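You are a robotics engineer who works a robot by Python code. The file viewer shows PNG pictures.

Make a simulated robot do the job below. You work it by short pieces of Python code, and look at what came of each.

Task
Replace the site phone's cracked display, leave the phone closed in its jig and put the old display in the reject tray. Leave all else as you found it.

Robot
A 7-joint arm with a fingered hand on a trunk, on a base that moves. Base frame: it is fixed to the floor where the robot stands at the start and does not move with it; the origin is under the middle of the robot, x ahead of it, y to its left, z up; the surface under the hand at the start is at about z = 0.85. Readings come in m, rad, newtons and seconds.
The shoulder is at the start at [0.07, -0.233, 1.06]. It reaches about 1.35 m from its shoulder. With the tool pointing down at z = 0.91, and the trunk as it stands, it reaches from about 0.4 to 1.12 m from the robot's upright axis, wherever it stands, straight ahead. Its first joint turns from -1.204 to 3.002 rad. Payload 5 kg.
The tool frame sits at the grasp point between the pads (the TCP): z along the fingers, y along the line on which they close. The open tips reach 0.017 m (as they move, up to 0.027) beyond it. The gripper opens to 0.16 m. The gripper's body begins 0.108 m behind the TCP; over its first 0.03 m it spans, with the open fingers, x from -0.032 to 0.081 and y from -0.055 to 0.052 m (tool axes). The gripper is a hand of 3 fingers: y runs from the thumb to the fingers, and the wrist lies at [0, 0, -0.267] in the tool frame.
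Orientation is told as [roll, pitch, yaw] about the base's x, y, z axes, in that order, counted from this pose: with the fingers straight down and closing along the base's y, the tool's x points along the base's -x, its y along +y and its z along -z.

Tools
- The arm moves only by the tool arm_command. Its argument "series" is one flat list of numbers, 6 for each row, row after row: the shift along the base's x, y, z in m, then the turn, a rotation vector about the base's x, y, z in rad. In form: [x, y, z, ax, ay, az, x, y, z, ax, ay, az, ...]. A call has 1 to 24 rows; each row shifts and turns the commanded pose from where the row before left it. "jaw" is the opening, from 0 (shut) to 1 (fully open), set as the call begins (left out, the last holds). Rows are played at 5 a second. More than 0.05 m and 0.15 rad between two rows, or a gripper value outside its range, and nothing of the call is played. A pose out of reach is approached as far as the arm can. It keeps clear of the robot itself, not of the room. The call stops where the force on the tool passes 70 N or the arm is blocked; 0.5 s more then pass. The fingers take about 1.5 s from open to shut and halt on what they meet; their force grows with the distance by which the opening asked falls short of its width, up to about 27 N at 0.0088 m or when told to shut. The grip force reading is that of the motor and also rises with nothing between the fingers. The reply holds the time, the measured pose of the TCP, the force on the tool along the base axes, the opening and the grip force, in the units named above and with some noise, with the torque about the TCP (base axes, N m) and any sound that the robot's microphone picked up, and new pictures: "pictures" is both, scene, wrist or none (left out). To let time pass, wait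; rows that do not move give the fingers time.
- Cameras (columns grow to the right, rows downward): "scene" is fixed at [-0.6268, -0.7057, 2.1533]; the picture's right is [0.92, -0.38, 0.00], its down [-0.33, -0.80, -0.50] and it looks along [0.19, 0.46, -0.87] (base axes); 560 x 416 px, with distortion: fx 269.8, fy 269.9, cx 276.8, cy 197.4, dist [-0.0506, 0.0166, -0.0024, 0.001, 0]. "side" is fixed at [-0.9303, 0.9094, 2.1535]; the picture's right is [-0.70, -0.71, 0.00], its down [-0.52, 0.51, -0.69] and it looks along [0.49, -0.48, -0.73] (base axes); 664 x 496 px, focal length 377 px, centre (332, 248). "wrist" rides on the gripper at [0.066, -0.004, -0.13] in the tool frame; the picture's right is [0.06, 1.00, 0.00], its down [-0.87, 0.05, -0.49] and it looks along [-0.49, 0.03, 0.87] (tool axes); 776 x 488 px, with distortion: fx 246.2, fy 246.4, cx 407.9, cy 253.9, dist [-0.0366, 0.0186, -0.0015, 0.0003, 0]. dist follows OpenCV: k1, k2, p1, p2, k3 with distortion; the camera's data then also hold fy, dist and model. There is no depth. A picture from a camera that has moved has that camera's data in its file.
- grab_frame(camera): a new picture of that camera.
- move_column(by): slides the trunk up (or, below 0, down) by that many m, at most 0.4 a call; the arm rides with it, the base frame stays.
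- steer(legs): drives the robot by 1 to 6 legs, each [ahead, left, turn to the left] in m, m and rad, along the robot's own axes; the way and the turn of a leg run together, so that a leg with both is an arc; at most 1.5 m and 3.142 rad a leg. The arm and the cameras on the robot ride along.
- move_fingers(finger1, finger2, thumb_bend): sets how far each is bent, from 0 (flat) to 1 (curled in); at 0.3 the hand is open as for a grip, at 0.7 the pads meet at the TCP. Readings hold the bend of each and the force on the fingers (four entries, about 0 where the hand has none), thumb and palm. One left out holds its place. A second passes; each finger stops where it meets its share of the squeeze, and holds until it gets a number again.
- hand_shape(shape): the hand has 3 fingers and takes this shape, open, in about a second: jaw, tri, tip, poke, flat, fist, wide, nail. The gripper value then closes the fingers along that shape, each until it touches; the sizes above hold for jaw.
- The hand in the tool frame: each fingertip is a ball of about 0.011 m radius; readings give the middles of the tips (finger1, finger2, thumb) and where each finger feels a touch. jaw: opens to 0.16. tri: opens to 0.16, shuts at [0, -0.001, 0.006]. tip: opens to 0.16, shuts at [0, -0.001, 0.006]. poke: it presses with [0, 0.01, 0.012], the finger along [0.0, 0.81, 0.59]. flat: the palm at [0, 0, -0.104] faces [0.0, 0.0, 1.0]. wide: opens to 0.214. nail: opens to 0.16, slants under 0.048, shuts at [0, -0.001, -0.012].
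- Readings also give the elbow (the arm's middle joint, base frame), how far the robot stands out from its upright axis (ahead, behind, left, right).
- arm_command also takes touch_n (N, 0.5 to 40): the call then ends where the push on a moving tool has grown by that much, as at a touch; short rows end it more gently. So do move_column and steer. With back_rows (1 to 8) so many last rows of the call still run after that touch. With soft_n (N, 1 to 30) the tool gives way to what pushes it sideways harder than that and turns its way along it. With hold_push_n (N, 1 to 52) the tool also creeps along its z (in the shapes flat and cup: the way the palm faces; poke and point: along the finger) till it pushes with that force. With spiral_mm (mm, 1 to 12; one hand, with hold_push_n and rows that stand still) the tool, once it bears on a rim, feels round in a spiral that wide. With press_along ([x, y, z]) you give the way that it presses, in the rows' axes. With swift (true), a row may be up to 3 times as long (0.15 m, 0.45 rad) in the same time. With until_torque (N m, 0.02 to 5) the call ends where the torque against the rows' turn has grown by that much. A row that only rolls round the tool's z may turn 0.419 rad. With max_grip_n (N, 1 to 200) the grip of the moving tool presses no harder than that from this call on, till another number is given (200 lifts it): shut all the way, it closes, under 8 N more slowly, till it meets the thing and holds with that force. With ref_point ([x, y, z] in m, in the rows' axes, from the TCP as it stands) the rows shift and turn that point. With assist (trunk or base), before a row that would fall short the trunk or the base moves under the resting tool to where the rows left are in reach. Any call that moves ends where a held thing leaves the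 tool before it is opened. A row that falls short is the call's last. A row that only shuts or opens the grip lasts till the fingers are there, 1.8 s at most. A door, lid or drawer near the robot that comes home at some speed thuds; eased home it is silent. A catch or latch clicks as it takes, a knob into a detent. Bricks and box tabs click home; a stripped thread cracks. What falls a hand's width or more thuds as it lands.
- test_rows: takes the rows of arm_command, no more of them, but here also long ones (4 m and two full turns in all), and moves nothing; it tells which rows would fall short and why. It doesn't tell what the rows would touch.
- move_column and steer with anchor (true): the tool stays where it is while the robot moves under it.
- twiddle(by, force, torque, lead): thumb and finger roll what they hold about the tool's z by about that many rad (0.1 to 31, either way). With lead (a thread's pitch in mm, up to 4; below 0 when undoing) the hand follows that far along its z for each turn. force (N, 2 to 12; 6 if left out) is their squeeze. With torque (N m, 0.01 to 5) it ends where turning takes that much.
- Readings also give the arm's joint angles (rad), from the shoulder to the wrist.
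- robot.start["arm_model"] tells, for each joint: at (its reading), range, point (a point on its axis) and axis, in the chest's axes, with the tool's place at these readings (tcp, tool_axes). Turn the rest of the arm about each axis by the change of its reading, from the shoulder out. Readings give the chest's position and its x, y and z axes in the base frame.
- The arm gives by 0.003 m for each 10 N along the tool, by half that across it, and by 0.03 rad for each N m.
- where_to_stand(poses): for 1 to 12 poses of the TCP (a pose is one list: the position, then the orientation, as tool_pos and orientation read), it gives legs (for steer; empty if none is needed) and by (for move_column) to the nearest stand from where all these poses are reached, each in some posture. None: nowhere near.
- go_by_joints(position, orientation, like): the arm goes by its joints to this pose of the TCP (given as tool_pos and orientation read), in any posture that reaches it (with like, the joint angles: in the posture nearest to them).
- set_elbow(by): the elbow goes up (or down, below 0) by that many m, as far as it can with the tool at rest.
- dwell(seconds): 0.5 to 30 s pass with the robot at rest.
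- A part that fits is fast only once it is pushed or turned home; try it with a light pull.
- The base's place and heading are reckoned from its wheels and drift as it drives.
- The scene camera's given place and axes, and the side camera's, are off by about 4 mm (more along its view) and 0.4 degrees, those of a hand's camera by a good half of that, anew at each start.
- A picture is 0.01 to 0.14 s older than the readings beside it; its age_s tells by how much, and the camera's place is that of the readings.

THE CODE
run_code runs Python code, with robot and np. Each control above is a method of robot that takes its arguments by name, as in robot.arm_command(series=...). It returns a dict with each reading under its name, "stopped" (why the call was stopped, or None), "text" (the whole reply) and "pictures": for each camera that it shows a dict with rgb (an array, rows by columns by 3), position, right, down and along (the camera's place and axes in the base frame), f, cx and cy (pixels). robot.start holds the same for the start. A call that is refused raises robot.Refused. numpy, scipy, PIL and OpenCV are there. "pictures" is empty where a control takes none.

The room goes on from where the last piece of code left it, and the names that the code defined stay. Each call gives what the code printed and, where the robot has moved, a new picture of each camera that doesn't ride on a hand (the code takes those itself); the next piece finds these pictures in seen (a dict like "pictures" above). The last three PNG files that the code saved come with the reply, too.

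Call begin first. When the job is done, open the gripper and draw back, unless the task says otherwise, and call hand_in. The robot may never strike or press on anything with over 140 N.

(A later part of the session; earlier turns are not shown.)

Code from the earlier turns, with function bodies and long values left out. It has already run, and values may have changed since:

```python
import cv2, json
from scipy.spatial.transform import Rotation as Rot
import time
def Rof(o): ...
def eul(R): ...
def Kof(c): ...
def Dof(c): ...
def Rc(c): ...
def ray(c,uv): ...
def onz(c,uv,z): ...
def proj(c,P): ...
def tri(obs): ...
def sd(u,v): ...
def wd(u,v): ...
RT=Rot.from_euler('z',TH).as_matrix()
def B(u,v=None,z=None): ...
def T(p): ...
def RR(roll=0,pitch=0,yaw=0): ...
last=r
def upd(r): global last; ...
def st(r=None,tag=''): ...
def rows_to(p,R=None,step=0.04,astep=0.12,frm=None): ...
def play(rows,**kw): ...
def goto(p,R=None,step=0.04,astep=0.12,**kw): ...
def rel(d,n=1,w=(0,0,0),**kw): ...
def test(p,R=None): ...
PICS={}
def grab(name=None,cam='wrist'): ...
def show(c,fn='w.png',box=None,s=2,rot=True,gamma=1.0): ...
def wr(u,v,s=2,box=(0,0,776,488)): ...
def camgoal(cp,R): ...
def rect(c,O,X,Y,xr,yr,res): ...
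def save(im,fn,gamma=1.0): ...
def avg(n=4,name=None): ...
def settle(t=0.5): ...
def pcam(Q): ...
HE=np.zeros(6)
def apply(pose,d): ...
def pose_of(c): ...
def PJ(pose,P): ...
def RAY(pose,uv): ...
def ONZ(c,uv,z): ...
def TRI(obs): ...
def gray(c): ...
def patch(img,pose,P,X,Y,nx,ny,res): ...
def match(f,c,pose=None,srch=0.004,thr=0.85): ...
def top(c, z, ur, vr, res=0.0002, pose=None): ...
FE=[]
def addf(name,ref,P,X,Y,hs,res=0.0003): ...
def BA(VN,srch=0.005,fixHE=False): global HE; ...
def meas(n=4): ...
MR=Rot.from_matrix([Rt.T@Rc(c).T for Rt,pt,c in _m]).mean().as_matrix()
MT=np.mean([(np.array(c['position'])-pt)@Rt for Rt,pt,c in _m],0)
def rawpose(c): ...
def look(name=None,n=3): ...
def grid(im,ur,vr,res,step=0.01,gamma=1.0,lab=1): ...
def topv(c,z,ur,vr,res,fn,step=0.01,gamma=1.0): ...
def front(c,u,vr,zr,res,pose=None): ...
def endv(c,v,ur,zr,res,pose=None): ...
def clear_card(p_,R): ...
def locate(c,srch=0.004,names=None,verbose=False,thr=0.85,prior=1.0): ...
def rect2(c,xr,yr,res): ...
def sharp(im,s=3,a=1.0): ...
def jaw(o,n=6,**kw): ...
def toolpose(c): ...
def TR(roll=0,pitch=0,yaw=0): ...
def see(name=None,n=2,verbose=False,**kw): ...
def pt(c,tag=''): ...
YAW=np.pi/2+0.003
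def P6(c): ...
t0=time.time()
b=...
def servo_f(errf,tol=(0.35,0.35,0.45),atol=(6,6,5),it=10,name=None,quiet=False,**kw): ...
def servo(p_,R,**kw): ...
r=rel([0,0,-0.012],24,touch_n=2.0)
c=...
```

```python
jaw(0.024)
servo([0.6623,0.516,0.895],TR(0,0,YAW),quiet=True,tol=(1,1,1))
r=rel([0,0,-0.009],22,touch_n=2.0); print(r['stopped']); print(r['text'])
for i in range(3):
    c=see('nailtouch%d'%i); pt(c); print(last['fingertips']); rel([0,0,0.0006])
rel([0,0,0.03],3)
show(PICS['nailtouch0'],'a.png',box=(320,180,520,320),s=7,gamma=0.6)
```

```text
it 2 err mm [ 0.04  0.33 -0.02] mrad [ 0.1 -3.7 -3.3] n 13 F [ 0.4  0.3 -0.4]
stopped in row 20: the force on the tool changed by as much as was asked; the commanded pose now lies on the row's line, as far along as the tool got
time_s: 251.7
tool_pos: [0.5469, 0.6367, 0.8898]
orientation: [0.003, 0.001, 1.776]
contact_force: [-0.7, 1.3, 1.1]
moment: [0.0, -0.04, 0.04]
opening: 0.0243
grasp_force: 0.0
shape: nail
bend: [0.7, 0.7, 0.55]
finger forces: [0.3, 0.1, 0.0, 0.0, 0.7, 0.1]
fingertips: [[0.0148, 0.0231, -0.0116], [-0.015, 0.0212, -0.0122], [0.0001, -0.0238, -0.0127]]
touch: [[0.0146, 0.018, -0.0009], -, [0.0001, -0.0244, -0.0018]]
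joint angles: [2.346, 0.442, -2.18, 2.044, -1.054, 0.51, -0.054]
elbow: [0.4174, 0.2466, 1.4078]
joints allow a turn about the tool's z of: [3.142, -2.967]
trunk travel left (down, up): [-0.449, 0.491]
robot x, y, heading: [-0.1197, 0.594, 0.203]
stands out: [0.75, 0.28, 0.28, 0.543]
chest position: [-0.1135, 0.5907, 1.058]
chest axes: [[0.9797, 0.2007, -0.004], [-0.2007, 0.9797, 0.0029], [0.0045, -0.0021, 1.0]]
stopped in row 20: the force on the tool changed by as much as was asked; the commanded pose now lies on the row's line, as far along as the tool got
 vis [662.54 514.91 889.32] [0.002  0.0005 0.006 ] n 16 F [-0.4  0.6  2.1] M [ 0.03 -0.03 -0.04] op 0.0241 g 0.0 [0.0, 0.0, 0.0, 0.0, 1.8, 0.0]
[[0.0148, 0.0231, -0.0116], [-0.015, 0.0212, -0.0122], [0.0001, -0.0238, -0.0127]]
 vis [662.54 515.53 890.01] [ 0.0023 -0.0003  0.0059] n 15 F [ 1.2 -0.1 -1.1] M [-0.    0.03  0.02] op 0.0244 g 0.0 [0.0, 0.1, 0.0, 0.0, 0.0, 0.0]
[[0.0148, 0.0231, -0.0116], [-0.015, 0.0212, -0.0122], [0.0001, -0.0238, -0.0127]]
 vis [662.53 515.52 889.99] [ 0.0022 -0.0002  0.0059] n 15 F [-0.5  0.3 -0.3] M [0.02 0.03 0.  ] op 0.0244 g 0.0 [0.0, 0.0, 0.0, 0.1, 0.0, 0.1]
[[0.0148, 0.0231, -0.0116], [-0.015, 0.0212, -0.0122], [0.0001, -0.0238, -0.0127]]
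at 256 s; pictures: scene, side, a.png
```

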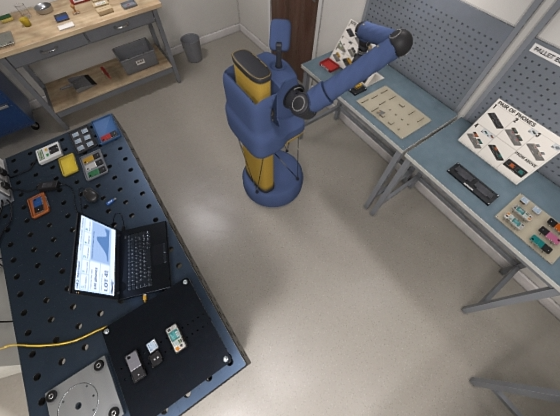

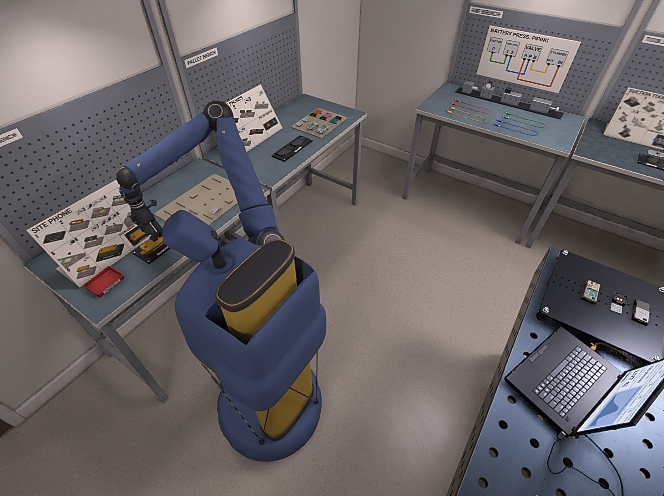

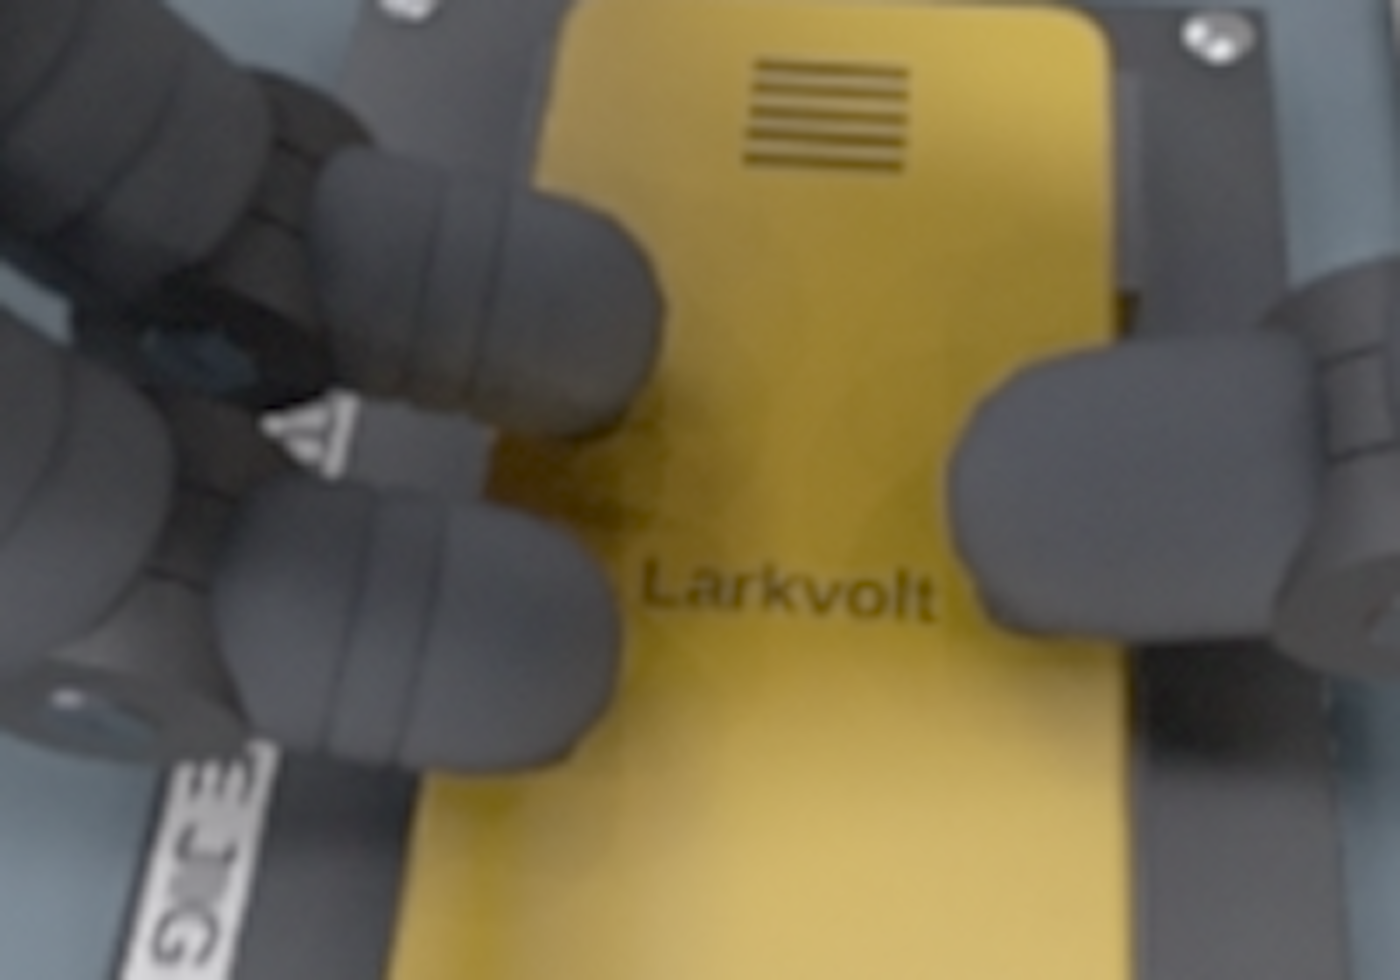

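```python
def info(r=None):
    r=r or last
    print('   F',np.round(T(r['contact_force']),1),'M',T(r['moment']).round(2),'op',r['opening'],'g',r['grasp_force'],'ff',r['finger forces'],'touch',r.get('touch'),'z',r['tool_pos'][2],'STOP '+r['stopped'] if r['stopped'] else '',[l for l in r['text'].split('\n') if any(k in l for k in('sound','heard','click','thud','micro'))] or '')
upd(robot.hand_shape(shape='jaw')); jaw(0.068)
servo([0.6623,0.516,0.92],TR(0,0,YAW),quiet=True,tol=(1,1,1))
rel([0,0,-0.024],8,touch_n=3); info()
c=servo([0.6623,0.516,0.8932],TR(0,0,YAW),name='cov_open'); pt(c)
r=jaw(0.0,10,max_grip_n=6); info(); print(r['fingertips'])
c=see('cov_g1'); pt(c)
show(c,'a.png',box=(260,60,580,330),s=4,gamma=0.7)
```

```text
it 1 err mm [-0.44 -0.44 -0.22] mrad [-0.2 -2.9 -1.6] n 19 F [0.3 0.  0.1]
   F [ 0.1 -0.4  0.2] M [ 0.03 -0.01  0.04] op 0.0689 g 0.2 ff [0.0, 0.0, 0.0, 0.1, 0.1, 0.0] touch None z 0.8957  
  it 0 err mm [-0.11 -1.55 -1.91] mrad [-0.4 -3.4 -3.3] n 17 F [-0.1  1.  -0.1]
  it 1 err mm [-0.03  0.18 -0.58] mrad [ 0.8 -2.9 -3.2] n 16 F [ 1.1  0.2 -0.2]
  it 2 err mm [-0.04  0.17 -0.6 ] mrad [ 0.8 -2.8 -3.2] n 16 F [-0.9 -0.  -0.5]
  it 3 err mm [-0.54  1.5   0.83] mrad [-0.7 -5.8 -3.6] n 16 F [0.2 0.3 0.1]
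  it 4 err mm [0.39 0.23 0.34] mrad [-0.1 -3.5 -3.3] n 16 F [ 0.6  0.1 -0.2]
  it 5 err mm [0.34 0.24 0.48] mrad [-0.2 -3.5 -3.3] n 16 F [-0.7  0.6 -0.1]
  it 6 err mm [-0.35 -0.22  0.77] mrad [-0.1 -3.7 -3.3] n 16 F [ 0.3 -0.6  0.1]
  it 7 err mm [-0.55  0.16  0.04] mrad [ 0.1 -3.8 -3.1] n 16 F [ 0.   0.2 -0.1]
  it 8 err mm [ 0.13 -0.04  0.33] mrad [ 0.2 -4.6 -3.3] n 16 F [-0.2 -0.2 -0.3]
 vis [662.17 516.04 892.87] [0.0046 0.0001 0.0063] n 16 F [-0.2 -0.2 -0.3] M [-0.03 -0.03 -0.01] op 0.0689 g 0.0 [0.0, 0.1, 0.0, 0.0, 0.0, 0.0]
   F [ 0.5 -0.2 -0.4] M [0.01 0.01 0.01] op 0.0521 g 6.1 ff [2.7, 2.7, 0.0, 0.1, 5.8, 0.0] touch [[0.015, 0.0281, 0.0059], [-0.0147, 0.0283, 0.0061], [-0.0001, -0.0286, 0.0045]] z 0.8931  
[[0.0151, 0.0377, 0.0057], [-0.015, 0.0359, 0.006], [0.0005, -0.0378, 0.005]]
 vis [662.19 516.01 892.95] [0.0038 0.0002 0.0061] n 16 F [ 0.4 -0.6 -0.3] M [-0.02  0.05  0.  ] op 0.0521 g 5.6 [2.6, 2.6, 0.0, 0.0, 5.7, 0.0]
at 275 s; pictures: scene, side, a.png
```

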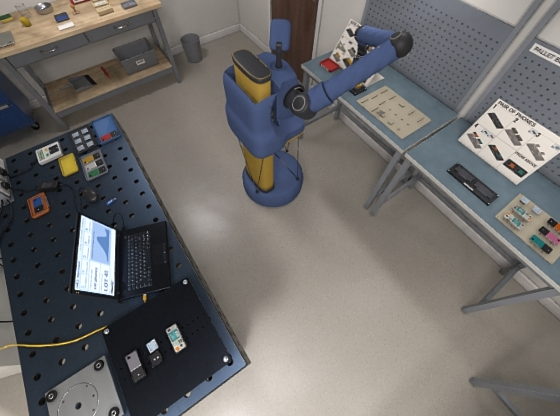

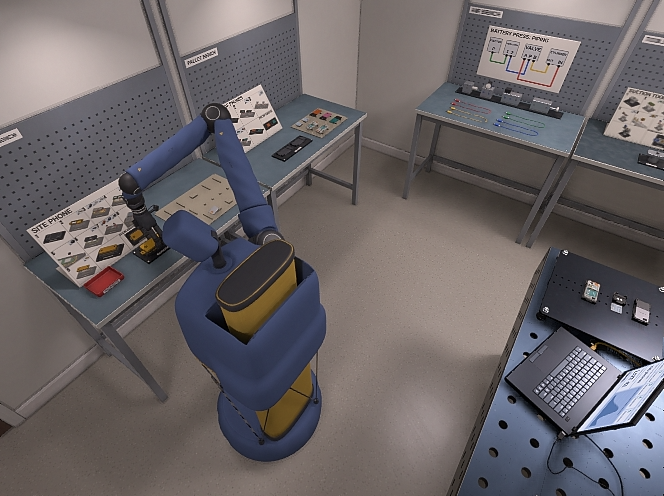

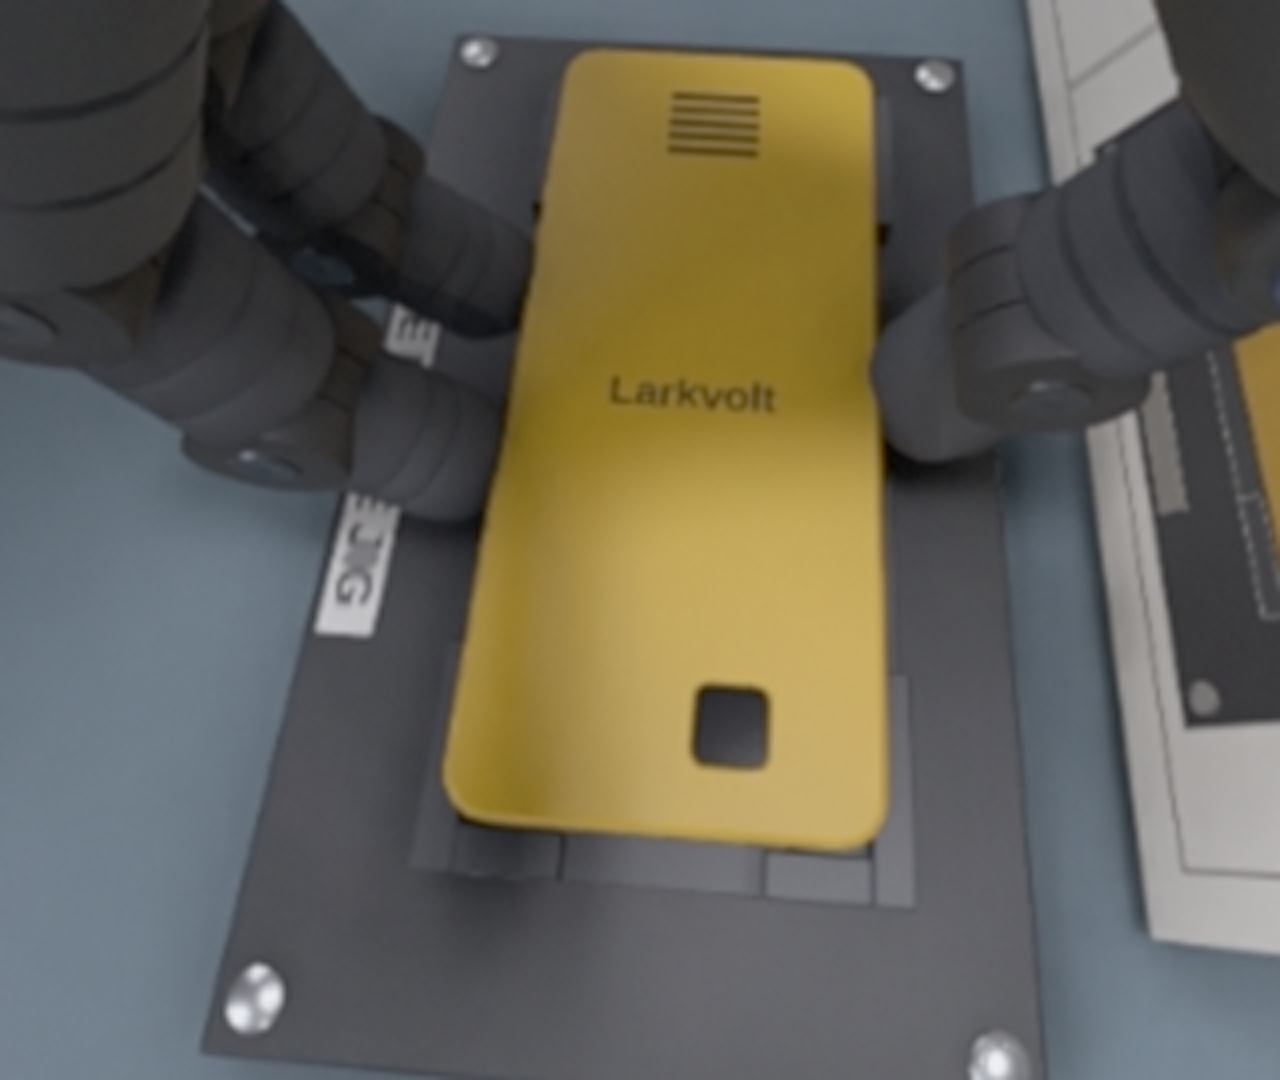

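```python
for f in FE:
    if f['name']=='cov': f['off']=True
jaw(0.0,5,max_grip_n=12); info()
c=see('cov_g2',n=4); pt(c)
for i in range(8):
    r=rel([0,0,0.0007]); r=settle(); info()
    if abs(r['contact_force'][2])>12: break
c=see('cov_l1'); pt(c)
show(c,'a.png',box=(260,60,580,330),s=4,gamma=0.7)
```

```text
F [0.4 0.3 0.7] M [-0.01 -0.01 -0.02] op 0.0518 g 12.2 ff [5.5, 5.5, 0.0, 0.1, 11.1, 0.0] touch [[0.0148, 0.0283, 0.0061], [-0.0154, 0.0284, 0.0064], [0.0001, -0.0276, 0.0053]] z 0.8929  
 vis [662.07 515.99 892.81] [0.003  0.0003 0.0058] n 13 F [-0.1  0.4  1.7] M [-0.01 -0.01  0.01] op 0.0518 g 11.7 [5.5, 5.5, 0.1, 0.0, 11.1, 0.0]
   F [-0.3  0.1  0.4] M [0.02 0.03 0.02] op 0.0518 g 11.6 ff [5.4, 5.5, 0.1, 0.0, 10.9, 0.0] touch [[0.0146, 0.0276, 0.0054], [-0.0154, 0.0275, 0.006], [-0.0009, -0.0283, 0.0045]] z 0.8944  
   F [-0.6 -0.4 -0.5] M [-0.03 -0.   -0.02] op 0.0518 g 11.8 ff [5.4, 5.5, 0.0, 0.0, 11.1, 0.1] touch [[0.0146, 0.0277, 0.0061], [-0.0147, 0.028, 0.0059], [-0.0003, -0.0279, 0.0047]] z 0.8944  
   F [ 1.4 -0.7 -2. ] M [-0.01 -0.04  0.04] op 0.0517 g 12.0 ff [5.4, 5.4, 0.0, 0.1, 11.6, 0.0] touch [[0.0154, 0.0276, 0.0065], [-0.0146, 0.0279, 0.0056], [0.0001, -0.0281, 0.0043]] z 0.8963  
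   F [ 0.5 -0.6 -1.1] M [-0.   -0.02  0.02] op 0.0517 g 11.8 ff [5.4, 5.3, 0.0, 0.0, 11.7, 0.1] touch [[0.0144, 0.028, 0.0062], [-0.0148, 0.0275, 0.0057], [0.0003, -0.028, 0.0042]] z 0.8963  
   F [-0.2 -0.5 -1.9] M [-0.03 -0.   -0.01] op 0.0517 g 11.1 ff [5.5, 5.6, 0.0, 0.1, 11.3, 0.0] touch [[0.0146, 0.0287, 0.0059], [-0.0149, 0.0275, 0.0057], [0.0002, -0.0278, 0.005]] z 0.8986  
   F [-0.6 -1.  -2.2] M [-0.03  0.03  0.01] op 0.0517 g 12.3 ff [5.5, 5.5, 0.0, 0.1, 11.0, 0.1] touch [[0.0151, 0.0275, 0.0062], [-0.0148, 0.028, 0.006], [0.0002, -0.0275, 0.0049]] z 0.8996  
   F [ 0.2 -0.7 -1.8] M [ 0.02 -0.    0.02] op 0.0517 g 12.0 ff [5.6, 5.4, 0.0, 0.0, 11.1, 0.0] touch [[0.0148, 0.0272, 0.0061], [-0.0156, 0.0278, 0.0057], [0.0001, -0.028, 0.0054]] z 0.8983  
   F [-0.1  0.1 -0.7] M [-0.   -0.02  0.  ] op 0.0517 g 12.0 ff [5.6, 5.5, 0.0, 0.0, 11.0, 0.1] touch [[0.0141, 0.0281, 0.0059], [-0.0146, 0.0284, 0.006], [0.0, -0.0277, 0.0047]] z 0.9009  
 vis [661.85 516.64 899.99] [ 0.0021 -0.0002  0.0059] n 14 F [-0.1 -0.2 -1.9] M [ 0.02 -0.02 -0.02] op 0.0517 g 12.3 [5.6, 5.5, 0.1, 0.0, 11.1, 0.0]
at 286 s; pictures: scene, side, a.png
```

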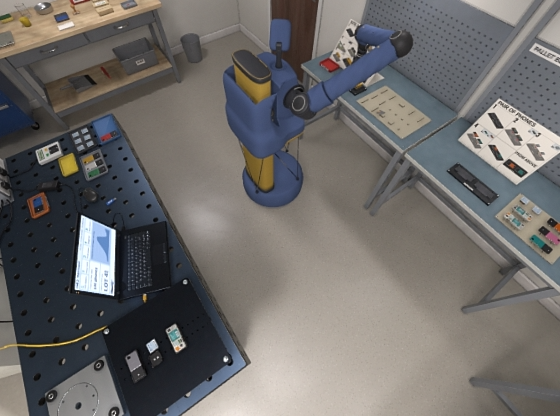

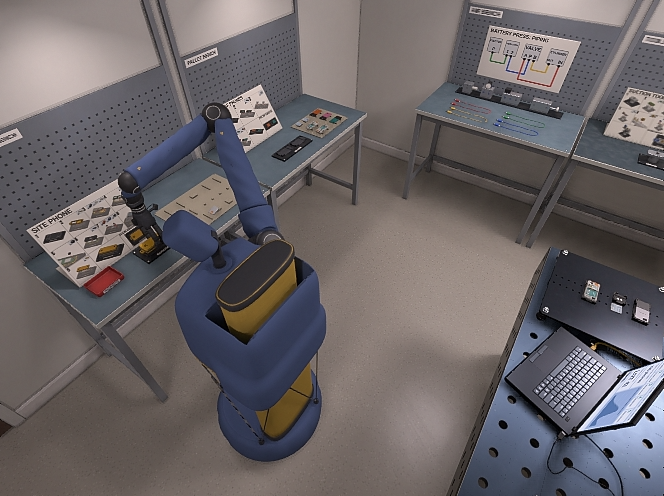

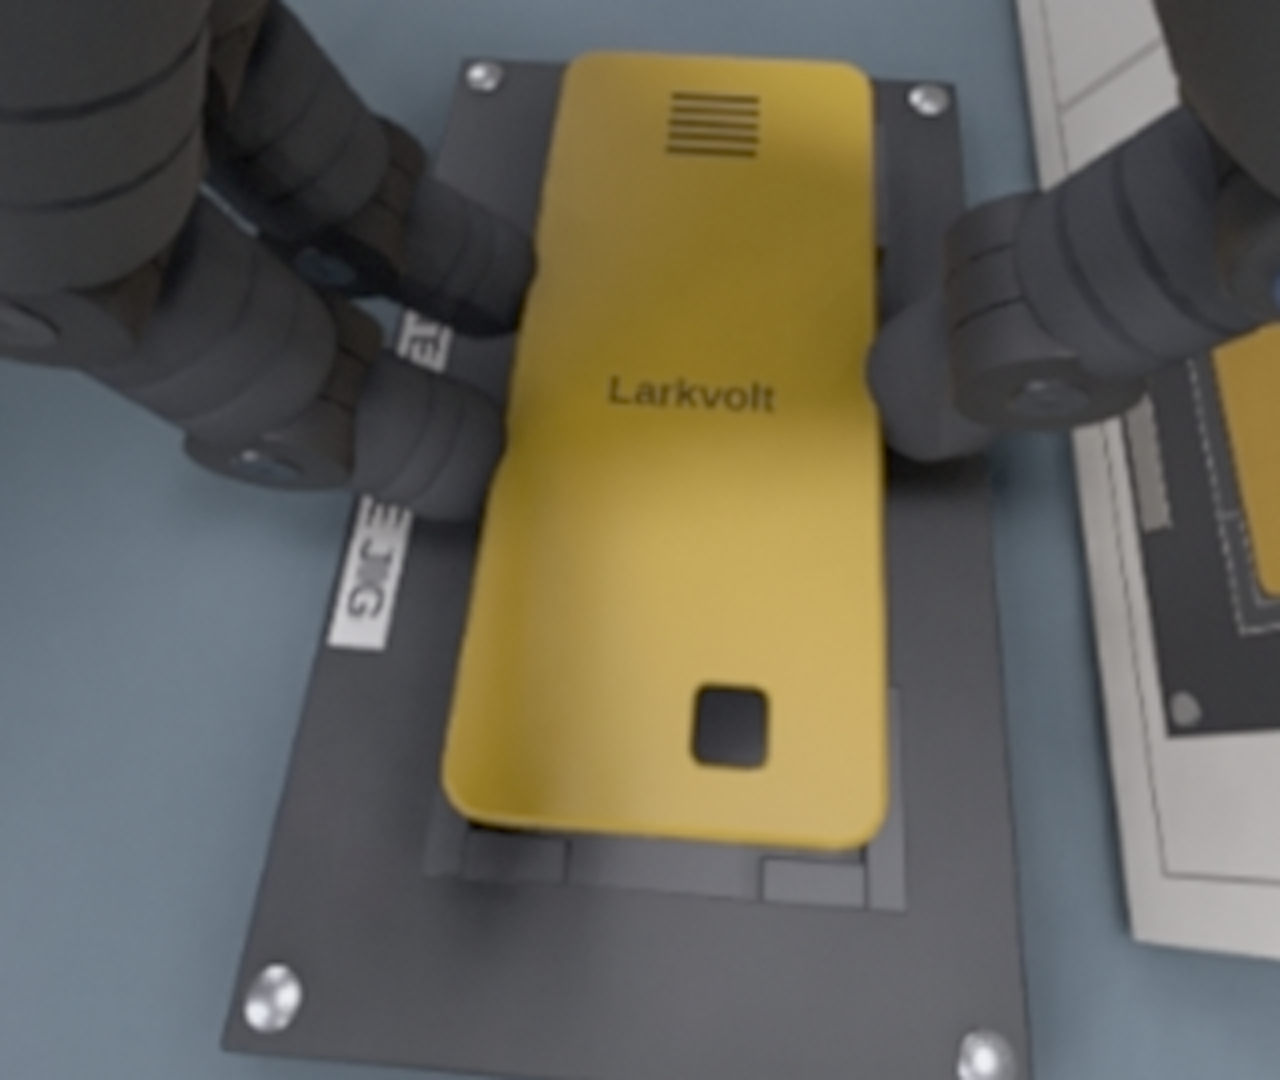

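```python
for i in range(3):
    r=settle(5); print(r['text'] if i==0 else r['contact_force'], r['moment'])
s=grab(cam='side'); show(s,'a.png',box=(110,190,200,280),s=10,rot=False)
s=grab(cam='scene'); show(s,'b.png',box=(320,50,390,110),s=12,rot=False)
```

```text
time_s: 290.5
tool_pos: [0.5452, 0.6384, 0.9008]
orientation: [0.003, 0.001, 1.776]
contact_force: [0.4, 0.0, -1.4]
mean force: [-0.05, -0.02, -1.46]
moment: [-0.01, -0.01, 0.03]
opening: 0.0514
grasp_force: 12.0
shape: jaw
bend: [0.57, 0.58, 0.57]
finger forces: [5.1, 5.1, 0.1, 0.0, 10.3, 0.0]
fingertips: [[0.0143, 0.0359, 0.0066], [-0.015, 0.0359, 0.006], [-0.0001, -0.0371, 0.0051]]
touch: [[0.0149, 0.0271, 0.0065], [-0.015, 0.0273, 0.0056], [0.0, -0.0295, 0.0051]]
joint angles: [2.354, 0.443, -2.168, 2.039, -1.068, 0.525, -0.058]
elbow: [0.4146, 0.2447, 1.4116]
trunk travel left (down, up): [-0.449, 0.491]
robot x, y, heading: [-0.1197, 0.594, 0.203]
stands out: [0.747, 0.28, 0.28, 0.543]
chest position: [-0.1133, 0.5907, 1.0579]
chest axes: [[0.9797, 0.2007, -0.0042], [-0.2006, 0.9797, 0.003], [0.0047, -0.0021, 1.0]] [-0.01, -0.01, 0.03]
[-0.4, 0.0, -2.0] [0.01, 0.03, 0.02]
[-0.7, 0.4, -1.3] [-0.02, 0.0, -0.02]
at 301 s; pictures: scene, side, a.png, b.png
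```

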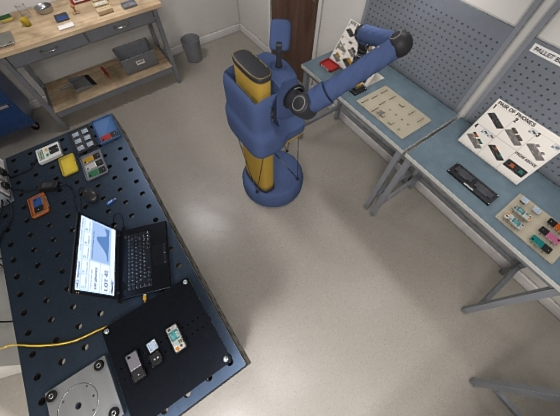

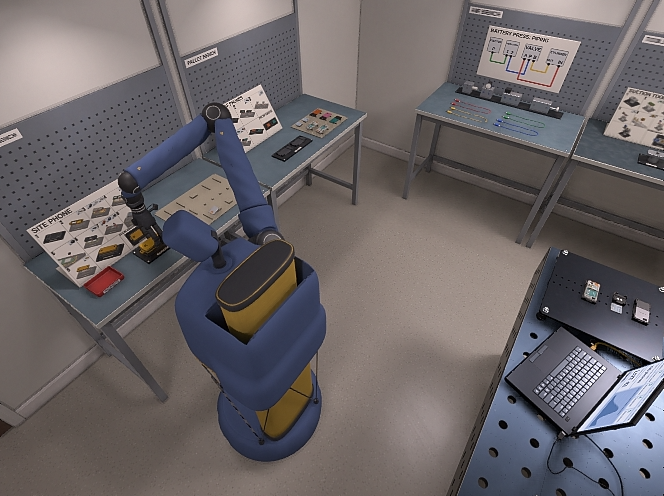

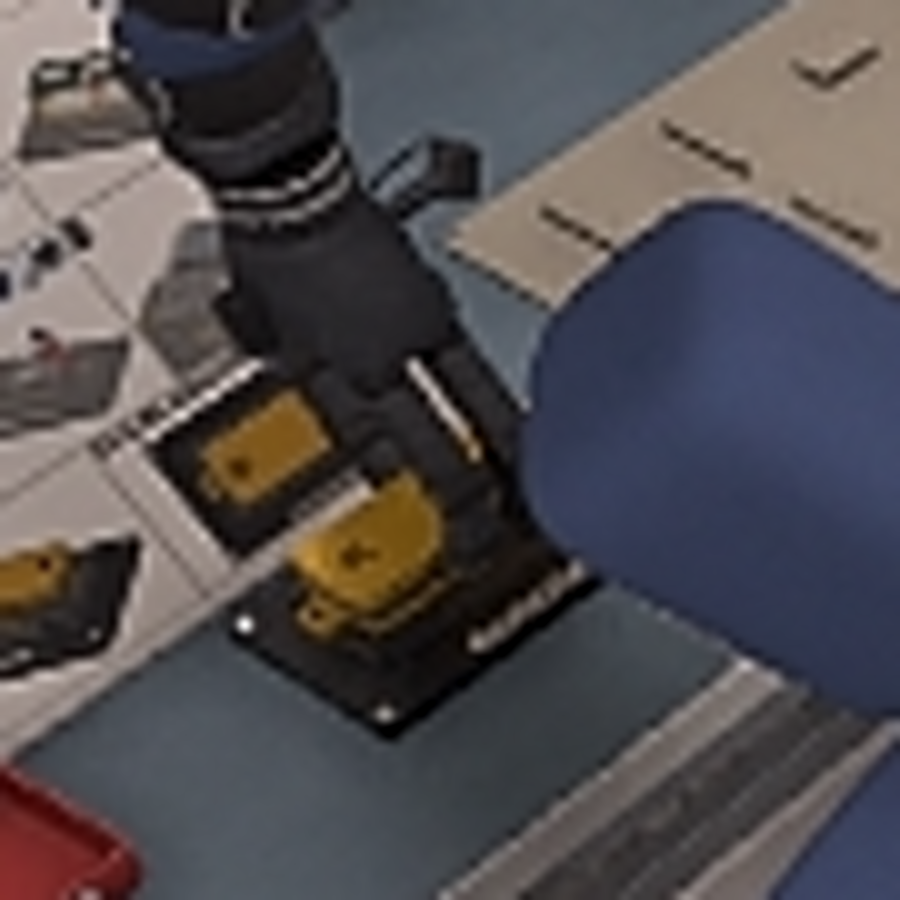

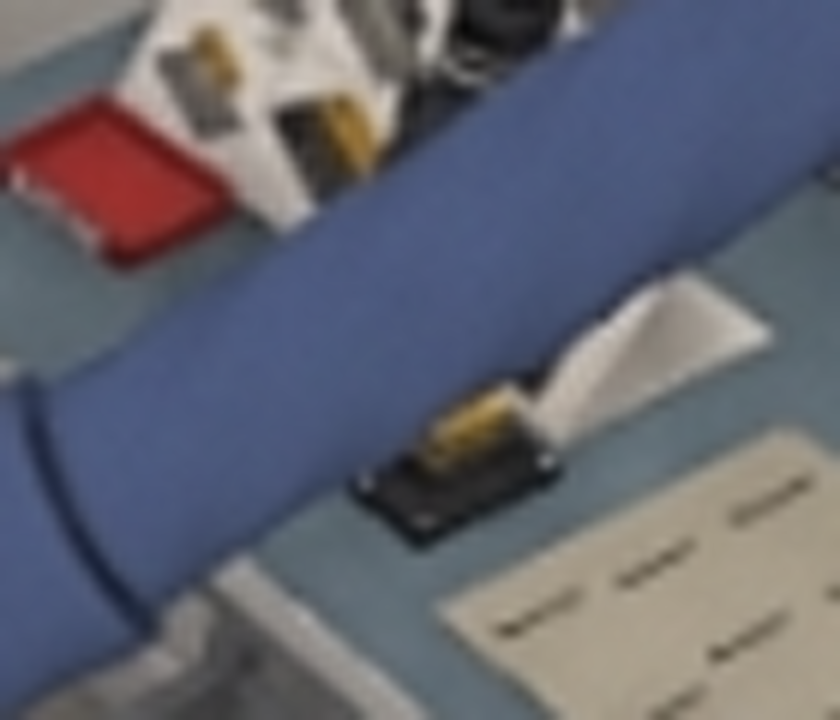

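```python
def mf(t=2):
    r=settle(t); return T(r['mean force'])
Rg,pg=toolpose(PICS['cov_g2'])
servo(pg+[0,0,0.007],Rg,tol=(0.3,0.3,0.8),quiet=True)
r=rel([0,0,-0.0085],17,touch_n=3); info(); print(mf())
c=see(); pt(c)
```

```text
it 2 err mm [-0.2   0.17  0.4 ] mrad [-0.9  0.4 -0.5] n 14 F [ 0.4 -0.2 -1.4]
   F [-0.5  1.5  0.7] M [ 0.    0.01 -0.01] op 0.0513 g 12.4 ff [5.7, 5.7, 0.1, 0.0, 11.0, 0.0] touch [[0.0147, 0.0275, 0.0065], [-0.0149, 0.0272, 0.0065], [-0.0004, -0.0289, 0.0059]] z 0.8937 STOP stopped in row 17: the force on the tool changed by as much as was asked; the commanded pose now lies on the row's line, as far along as the tool got 
[-0.2414  0.6713  1.42  ]
 vis [662.36 515.71 892.71] [0.0016 0.0004 0.0052] n 13 F [-0.1  0.5  1.2] M [ 0.03 -0.01 -0.01] op 0.0513 g 11.9 [5.6, 5.7, 0.1, 0.1, 10.9, 0.0]
at 310 s; pictures: scene, side
```

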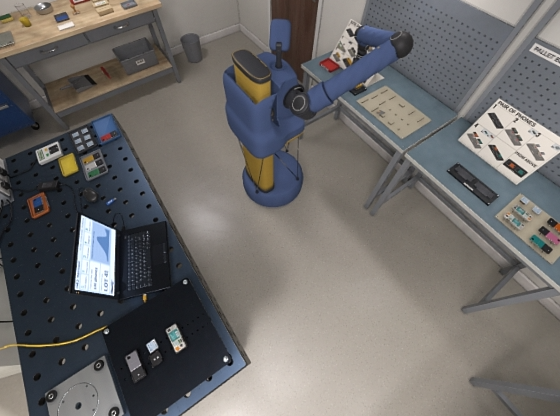

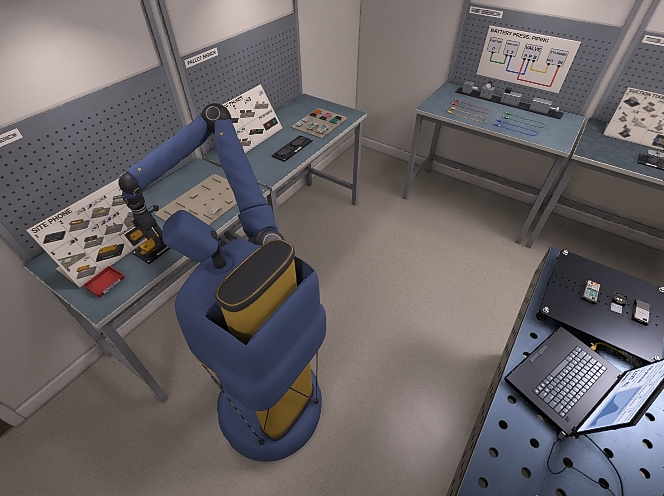

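```python
jaw(0.07); rel([0,0,0.06],4)
goto([0.63,0.56,0.98],RR(0,0,0.8))
goto([0.65,0.60,0.95],RR(0,-0.3,0))
upd(robot.hand_shape(shape='wide'))
goto([0.672,0.60,0.935],RR(0,-1.05,0)); c=see('tab0',4); st()
print(pose_of(c)[1],PJ(pose_of(c),[0.6623,0.59,0.876]))
show(c,'a.png',box=(290,60,510,220),s=7,gamma=0.7)
goto([0.63,0.60,0.97],RR(0,-0.3,0))
print(test([0.64,0.60,0.95],RR(0,0,-1.2)))
print(test([0.64,0.60,0.95],RR(0,-0.6,-1.2)))
```

```text
t 320.4 pos [0.6729 0.6003 0.933 ] o [-0.005 -1.048  0.001] F [ 0.2  0.4 -0.1] M [ 0.02 -0.01  0.02] op 0.2135 g 0.0 ff [0.0, 0.0, 0.1, 0.1, 0.0, 0.0]  
[0.5234 0.5974 0.9437] [394.0779 135.5605]
every row is in reach
fingertips at the last pose, as now bent (base frame): [[0.599, 0.79, 0.962], [0.615, 0.765, 0.962], [0.408, 0.649, 0.967]]
every row is in reach
fingertips at the last pose, as now bent (base frame): [[0.597, 0.793, 0.952], [0.61, 0.772, 0.969], [0.403, 0.657, 0.965]]
at 323 s; pictures: scene, side, a.png
```

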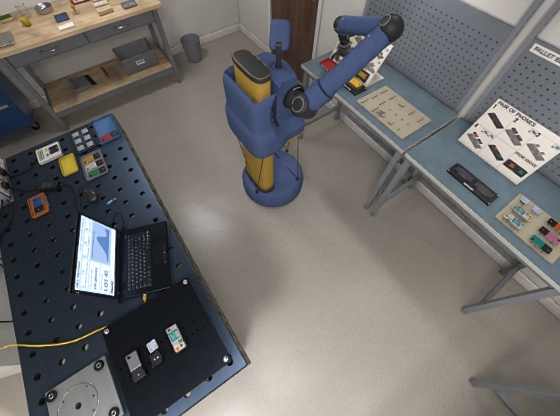

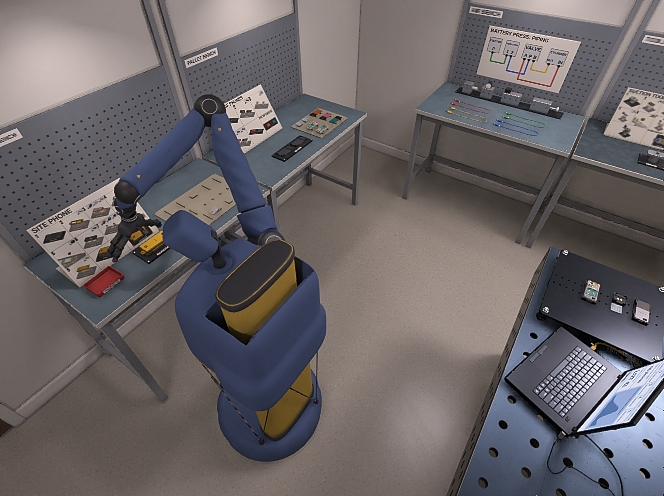

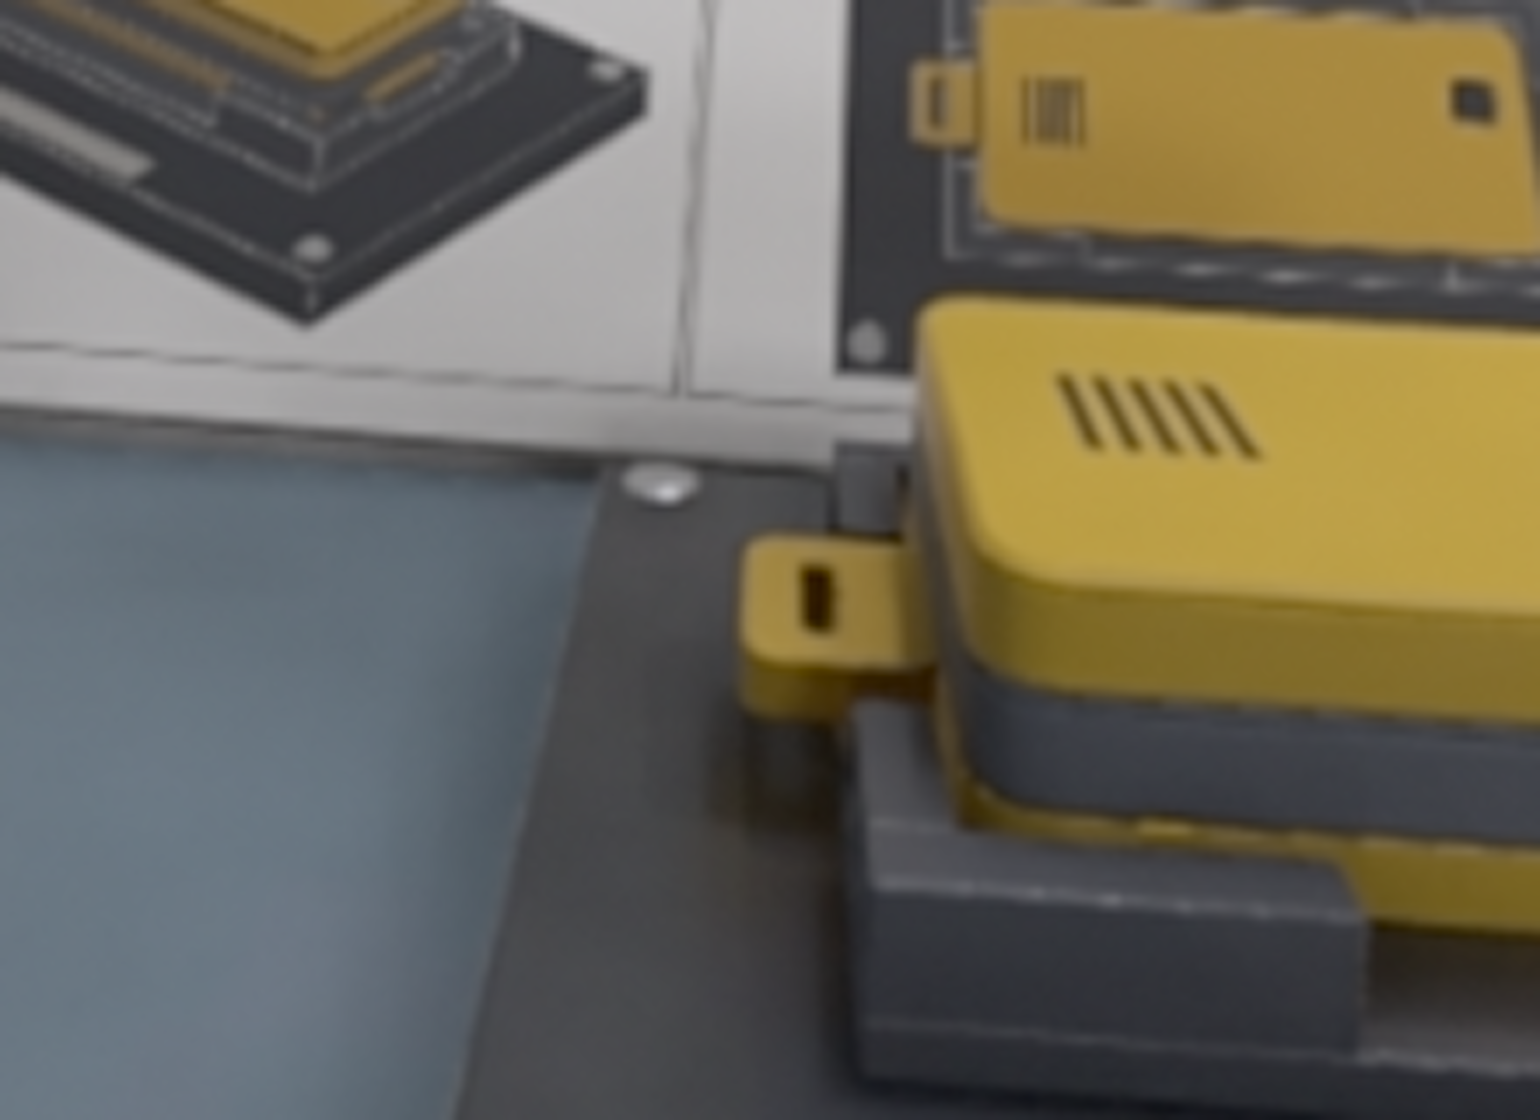

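```python
def avgcam(cam,n=4): return np.mean([grab(cam=cam)['rgb'] for i in range(n)],0).astype(np.float32)
upd(robot.hand_shape(shape='jaw')); jaw(0.068)
goto([0.64,0.54,0.98],RR(0,0,0.8)); goto([0.6623,0.516,0.93],RT@TR(0,0,YAW))
servo([0.6623,0.516,0.91],TR(0,0,YAW),quiet=True,tol=(1,1,1))
c=servo([0.6623,0.516,0.8955],TR(0,0,YAW),quiet=True,tol=(.5,.7,.4)); pt(c)
print('free',mf(3))
jaw(0.0,10,max_grip_n=4); info(); print(last['fingertips'])
s0=avgcam('side'); print('gripped',mf(3))
rel([0,0,0.004],8); info(); print('lift 4',mf(3)); c=see('cov_l2'); pt(c)
s1=avgcam('side')
im=np.hstack([cv2.resize(s[235:268,128:165],None,fx=24,fy=24,interpolation=cv2.INTER_CUBIC) for s in(s0,s1)])
save(im,'a.png',0.7)
```

```text
it 2 err mm [ 0.62  0.44 -0.25] mrad [-1.7  4.8  1.4] n 18 F [-0.3  0.3 -0.3]
  it 2 err mm [0.21 0.1  0.18] mrad [-0.5  4.6  0.7] n 14 F [-0.1  0.1  0.7]
 vis [662.09 515.9  895.32] [-0.0046 -0.0004  0.0023] n 14 F [-0.1  0.1  0.7] M [-0.05  0.01  0.04] op 0.0675 g 0.0 [0.1, 0.0, 0.0, 0.0, 0.0, 0.1]
free [0.0511 0.0509 0.04  ]
   F [0.5 0.7 0.1] M [ 0.01  0.02 -0.01] op 0.0523 g 4.1 ff [1.9, 1.8, 0.0, 0.0, 3.5, 0.0] touch [[0.0153, 0.0282, 0.0057], [-0.0145, 0.0279, 0.0061], [0.0004, -0.0282, 0.0063]] z 0.8968  
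[[0.0145, 0.0374, 0.0061], [-0.0145, 0.0374, 0.0061], [-0.0004, -0.0387, 0.0055]]
gripped [-0.0981 -0.0311  0.05  ]
   F [-0.1 -0.2 -1.1] M [-0.01 -0.05  0.  ] op 0.0523 g 3.5 ff [2.0, 1.9, 0.1, 0.0, 3.7, 0.0] touch [[0.0152, 0.028, 0.0063], [-0.0149, 0.0277, 0.0068], [0.0002, -0.028, 0.0064]] z 0.8988  
lift 4 [-0.1018  0.0513 -1.55  ]
 vis [662.4  516.25 897.95] [-0.0047 -0.0012  0.0025] n 14 F [ 0.   0.2 -2. ] M [-0.02  0.    0.02] op 0.0523 g 4.3 [1.9, 1.9, 0.0, 0.1, 3.5, 0.1]
at 352 s; pictures: scene, side, a.png
```

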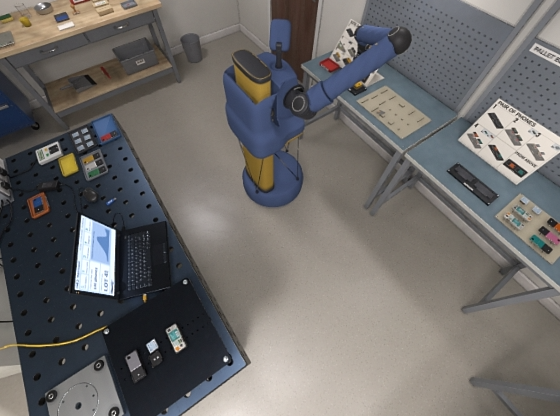

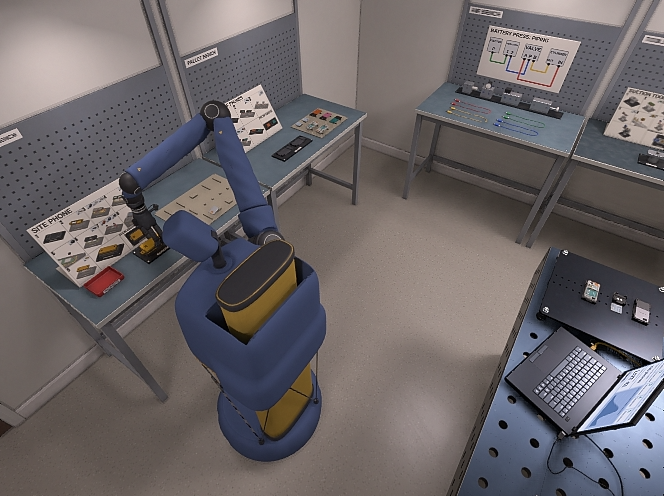

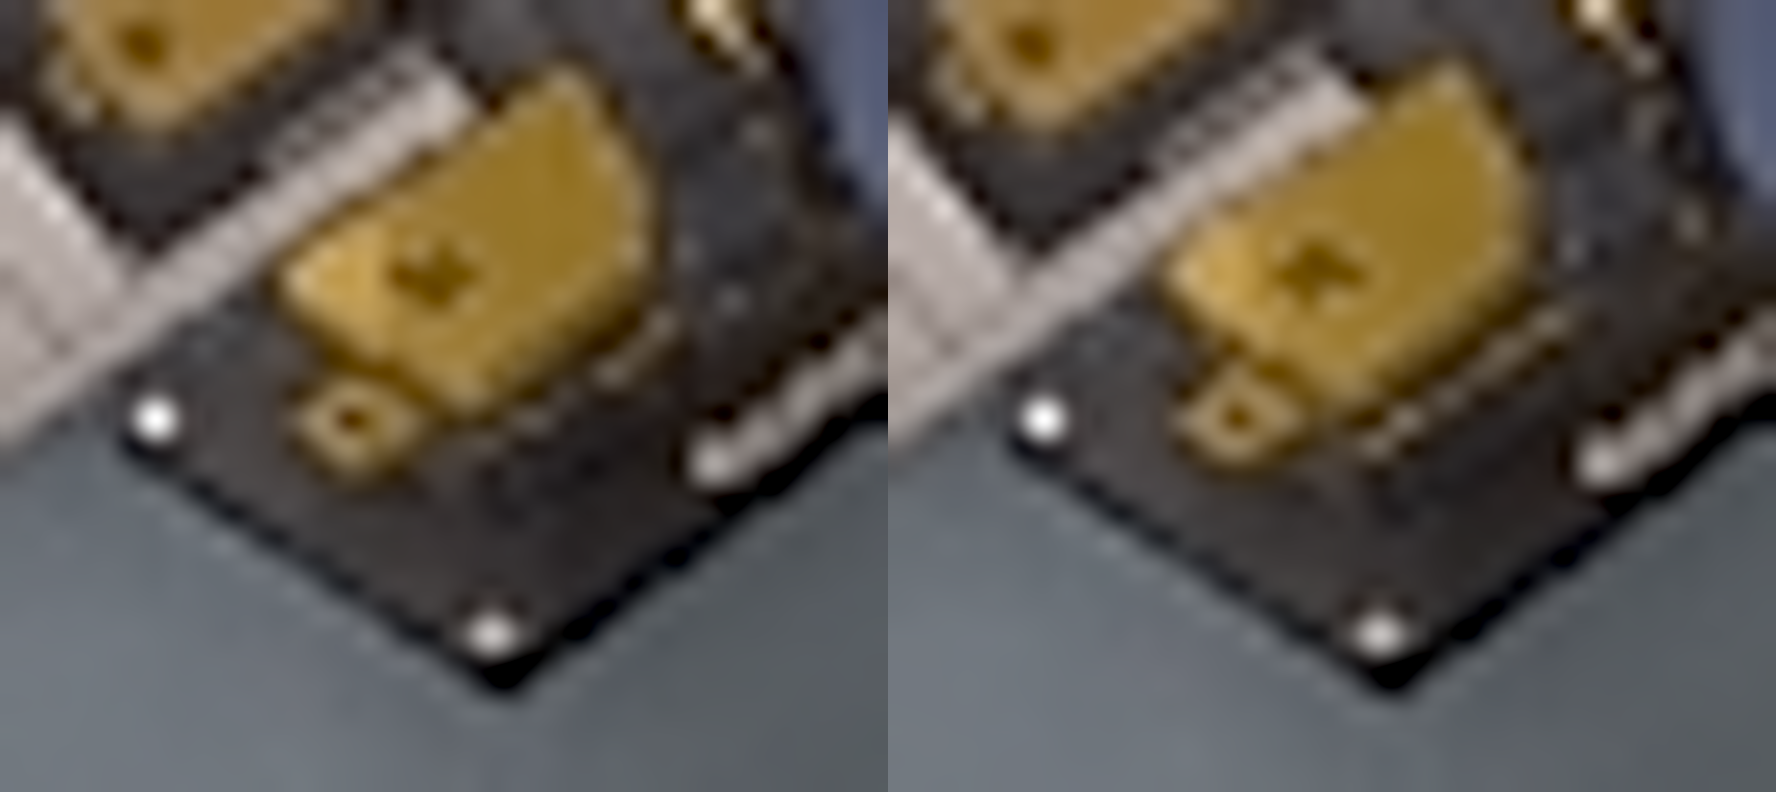

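```python
r=rel([0,0,-0.005],10,touch_n=2.5); info()
jaw(0.068)
c=servo([0.6623,0.516,0.8892],TR(0,0,YAW),quiet=True,tol=(.4,.5,.4),name='mid_open'); pt(c)
jaw(0.0,10,max_grip_n=20); info(); print(last['fingertips'])
c=see('mid_g',4); pt(c); print(mf())
for i in range(6):
    rel([-0.0006,0,0]); F=mf(1); info(); print(F)
    if abs(F[0])>7: break
c=see(); pt(c)
```

```text
F [ 0.6 -0.   0.9] M [ 0.02  0.02 -0.01] op 0.0528 g 3.7 ff [2.1, 2.0, 0.1, 0.1, 4.2, 0.1] touch [[0.0153, 0.0275, 0.0057], [-0.0153, 0.0278, 0.0073], [0.0003, -0.0268, 0.0052]] z 0.8953 STOP stopped in row 10: the force on the tool changed by as much as was asked; the commanded pose now lies on the row's line, as far along as the tool got 
  it 6 err mm [-0.2   0.38 -0.18] mrad [-1.5  5.   0.1] n 14 F [-0.1 -0.4 -0.8]
 vis [662.5  515.62 889.38] [-0.005  -0.0015  0.003 ] n 14 F [-0.1 -0.4 -0.8] M [-0.02  0.02  0.02] op 0.0672 g 0.1 [0.0, 0.0, 0.0, 0.0, 0.0, 0.0]
   F [-0.4  0.3 -0.1] M [-0.   -0.01  0.01] op 0.0511 g 19.8 ff [9.7, 9.4, 0.0, 0.1, 19.2, 0.1] touch [[0.0157, 0.0275, 0.0062], [-0.0151, 0.0282, 0.0064], [-0.0001, -0.0281, 0.0046]] z 0.8892  
[[0.0149, 0.0364, 0.0056], [-0.0154, 0.036, 0.0062], [0.0007, -0.0372, 0.0039]]
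 vis [662.36 515.62 889.24] [-0.0058 -0.0028  0.0019] n 13 F [ 1.4 -0.3  0.3] M [-0.01 -0.02  0.  ] op 0.0511 g 19.7 [9.6, 9.5, 0.0, 0.0, 19.0, 0.0]
[ 0.1099  0.0389 -0.05  ]
   F [0.8 0.3 0.5] M [-0.03 -0.04  0.  ] op 0.0511 g 19.5 ff [9.3, 9.1, 0.0, 0.1, 19.4, 0.0] touch [[0.0154, 0.029, 0.0063], [-0.0146, 0.0277, 0.0056], [0.0004, -0.0283, 0.0051]] z 0.8894  
[0.677  0.1689 0.27  ]
   F [ 2.8 -0.8  0.4] M [ 0.02 -0.07  0.  ] op 0.0511 g 20.2 ff [8.9, 8.7, 0.0, 0.1, 20.2, 0.0] touch [[0.0146, 0.0272, 0.0056], [-0.0148, 0.0289, 0.0057], [0.0003, -0.028, 0.0052]] z 0.8903  
[ 2.5672 -0.7245  0.08  ]
   F [ 2.6 -0.9  0.2] M [ 0.   -0.04 -0.01] op 0.0512 g 19.7 ff [8.9, 8.7, 0.0, 0.0, 20.5, 0.0] touch [[0.016, 0.0283, 0.006], [-0.0151, 0.0287, 0.0063], [0.0001, -0.028, 0.0057]] z 0.8899  
[ 2.6479 -0.6286  0.34  ]
   F [ 5.8 -0.2  0.3] M [ 0.03 -0.08  0.01] op 0.0512 g 19.6 ff [8.0, 8.0, 0.1, 0.1, 21.6, 0.1] touch [[0.0149, 0.0276, 0.0062], [-0.0148, 0.0271, 0.0061], [0.0006, -0.0295, 0.005]] z 0.8889  
[ 5.4681 -0.6085 -0.1   ]
   F [ 6.4 -0.2 -0.1] M [-0.02 -0.06 -0.03] op 0.0513 g 20.2 ff [8.0, 7.8, 0.0, 0.0, 21.6, 0.0] touch [[0.0143, 0.0275, 0.0067], [-0.015, 0.0271, 0.0062], [-0.0008, -0.0296, 0.0042]] z 0.889  
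[ 5.3749 -0.2631  0.22  ]
   F [ 6.4 -2.3 -0.2] M [ 0.04 -0.1   0.  ] op 0.0513 g 19.8 ff [7.9, 7.8, 0.1, 0.1, 22.3, 0.1] touch [[0.0153, 0.0273, 0.0057], [-0.0145, 0.0279, 0.0064], [-0.0006, -0.0287, 0.0051]] z 0.8898  
[ 6.3222 -1.7305  0.29  ]
 vis [660.52 515.9  889.04] [-0.0072 -0.0008  0.0019] n 13 F [ 6.  -2.4 -0.2] M [ 0.02 -0.04 -0.02] op 0.0513 g 19.8 [7.9, 7.8, 0.1, 0.1, 22.3, 0.1]
at 377 s; pictures: scene, side
```

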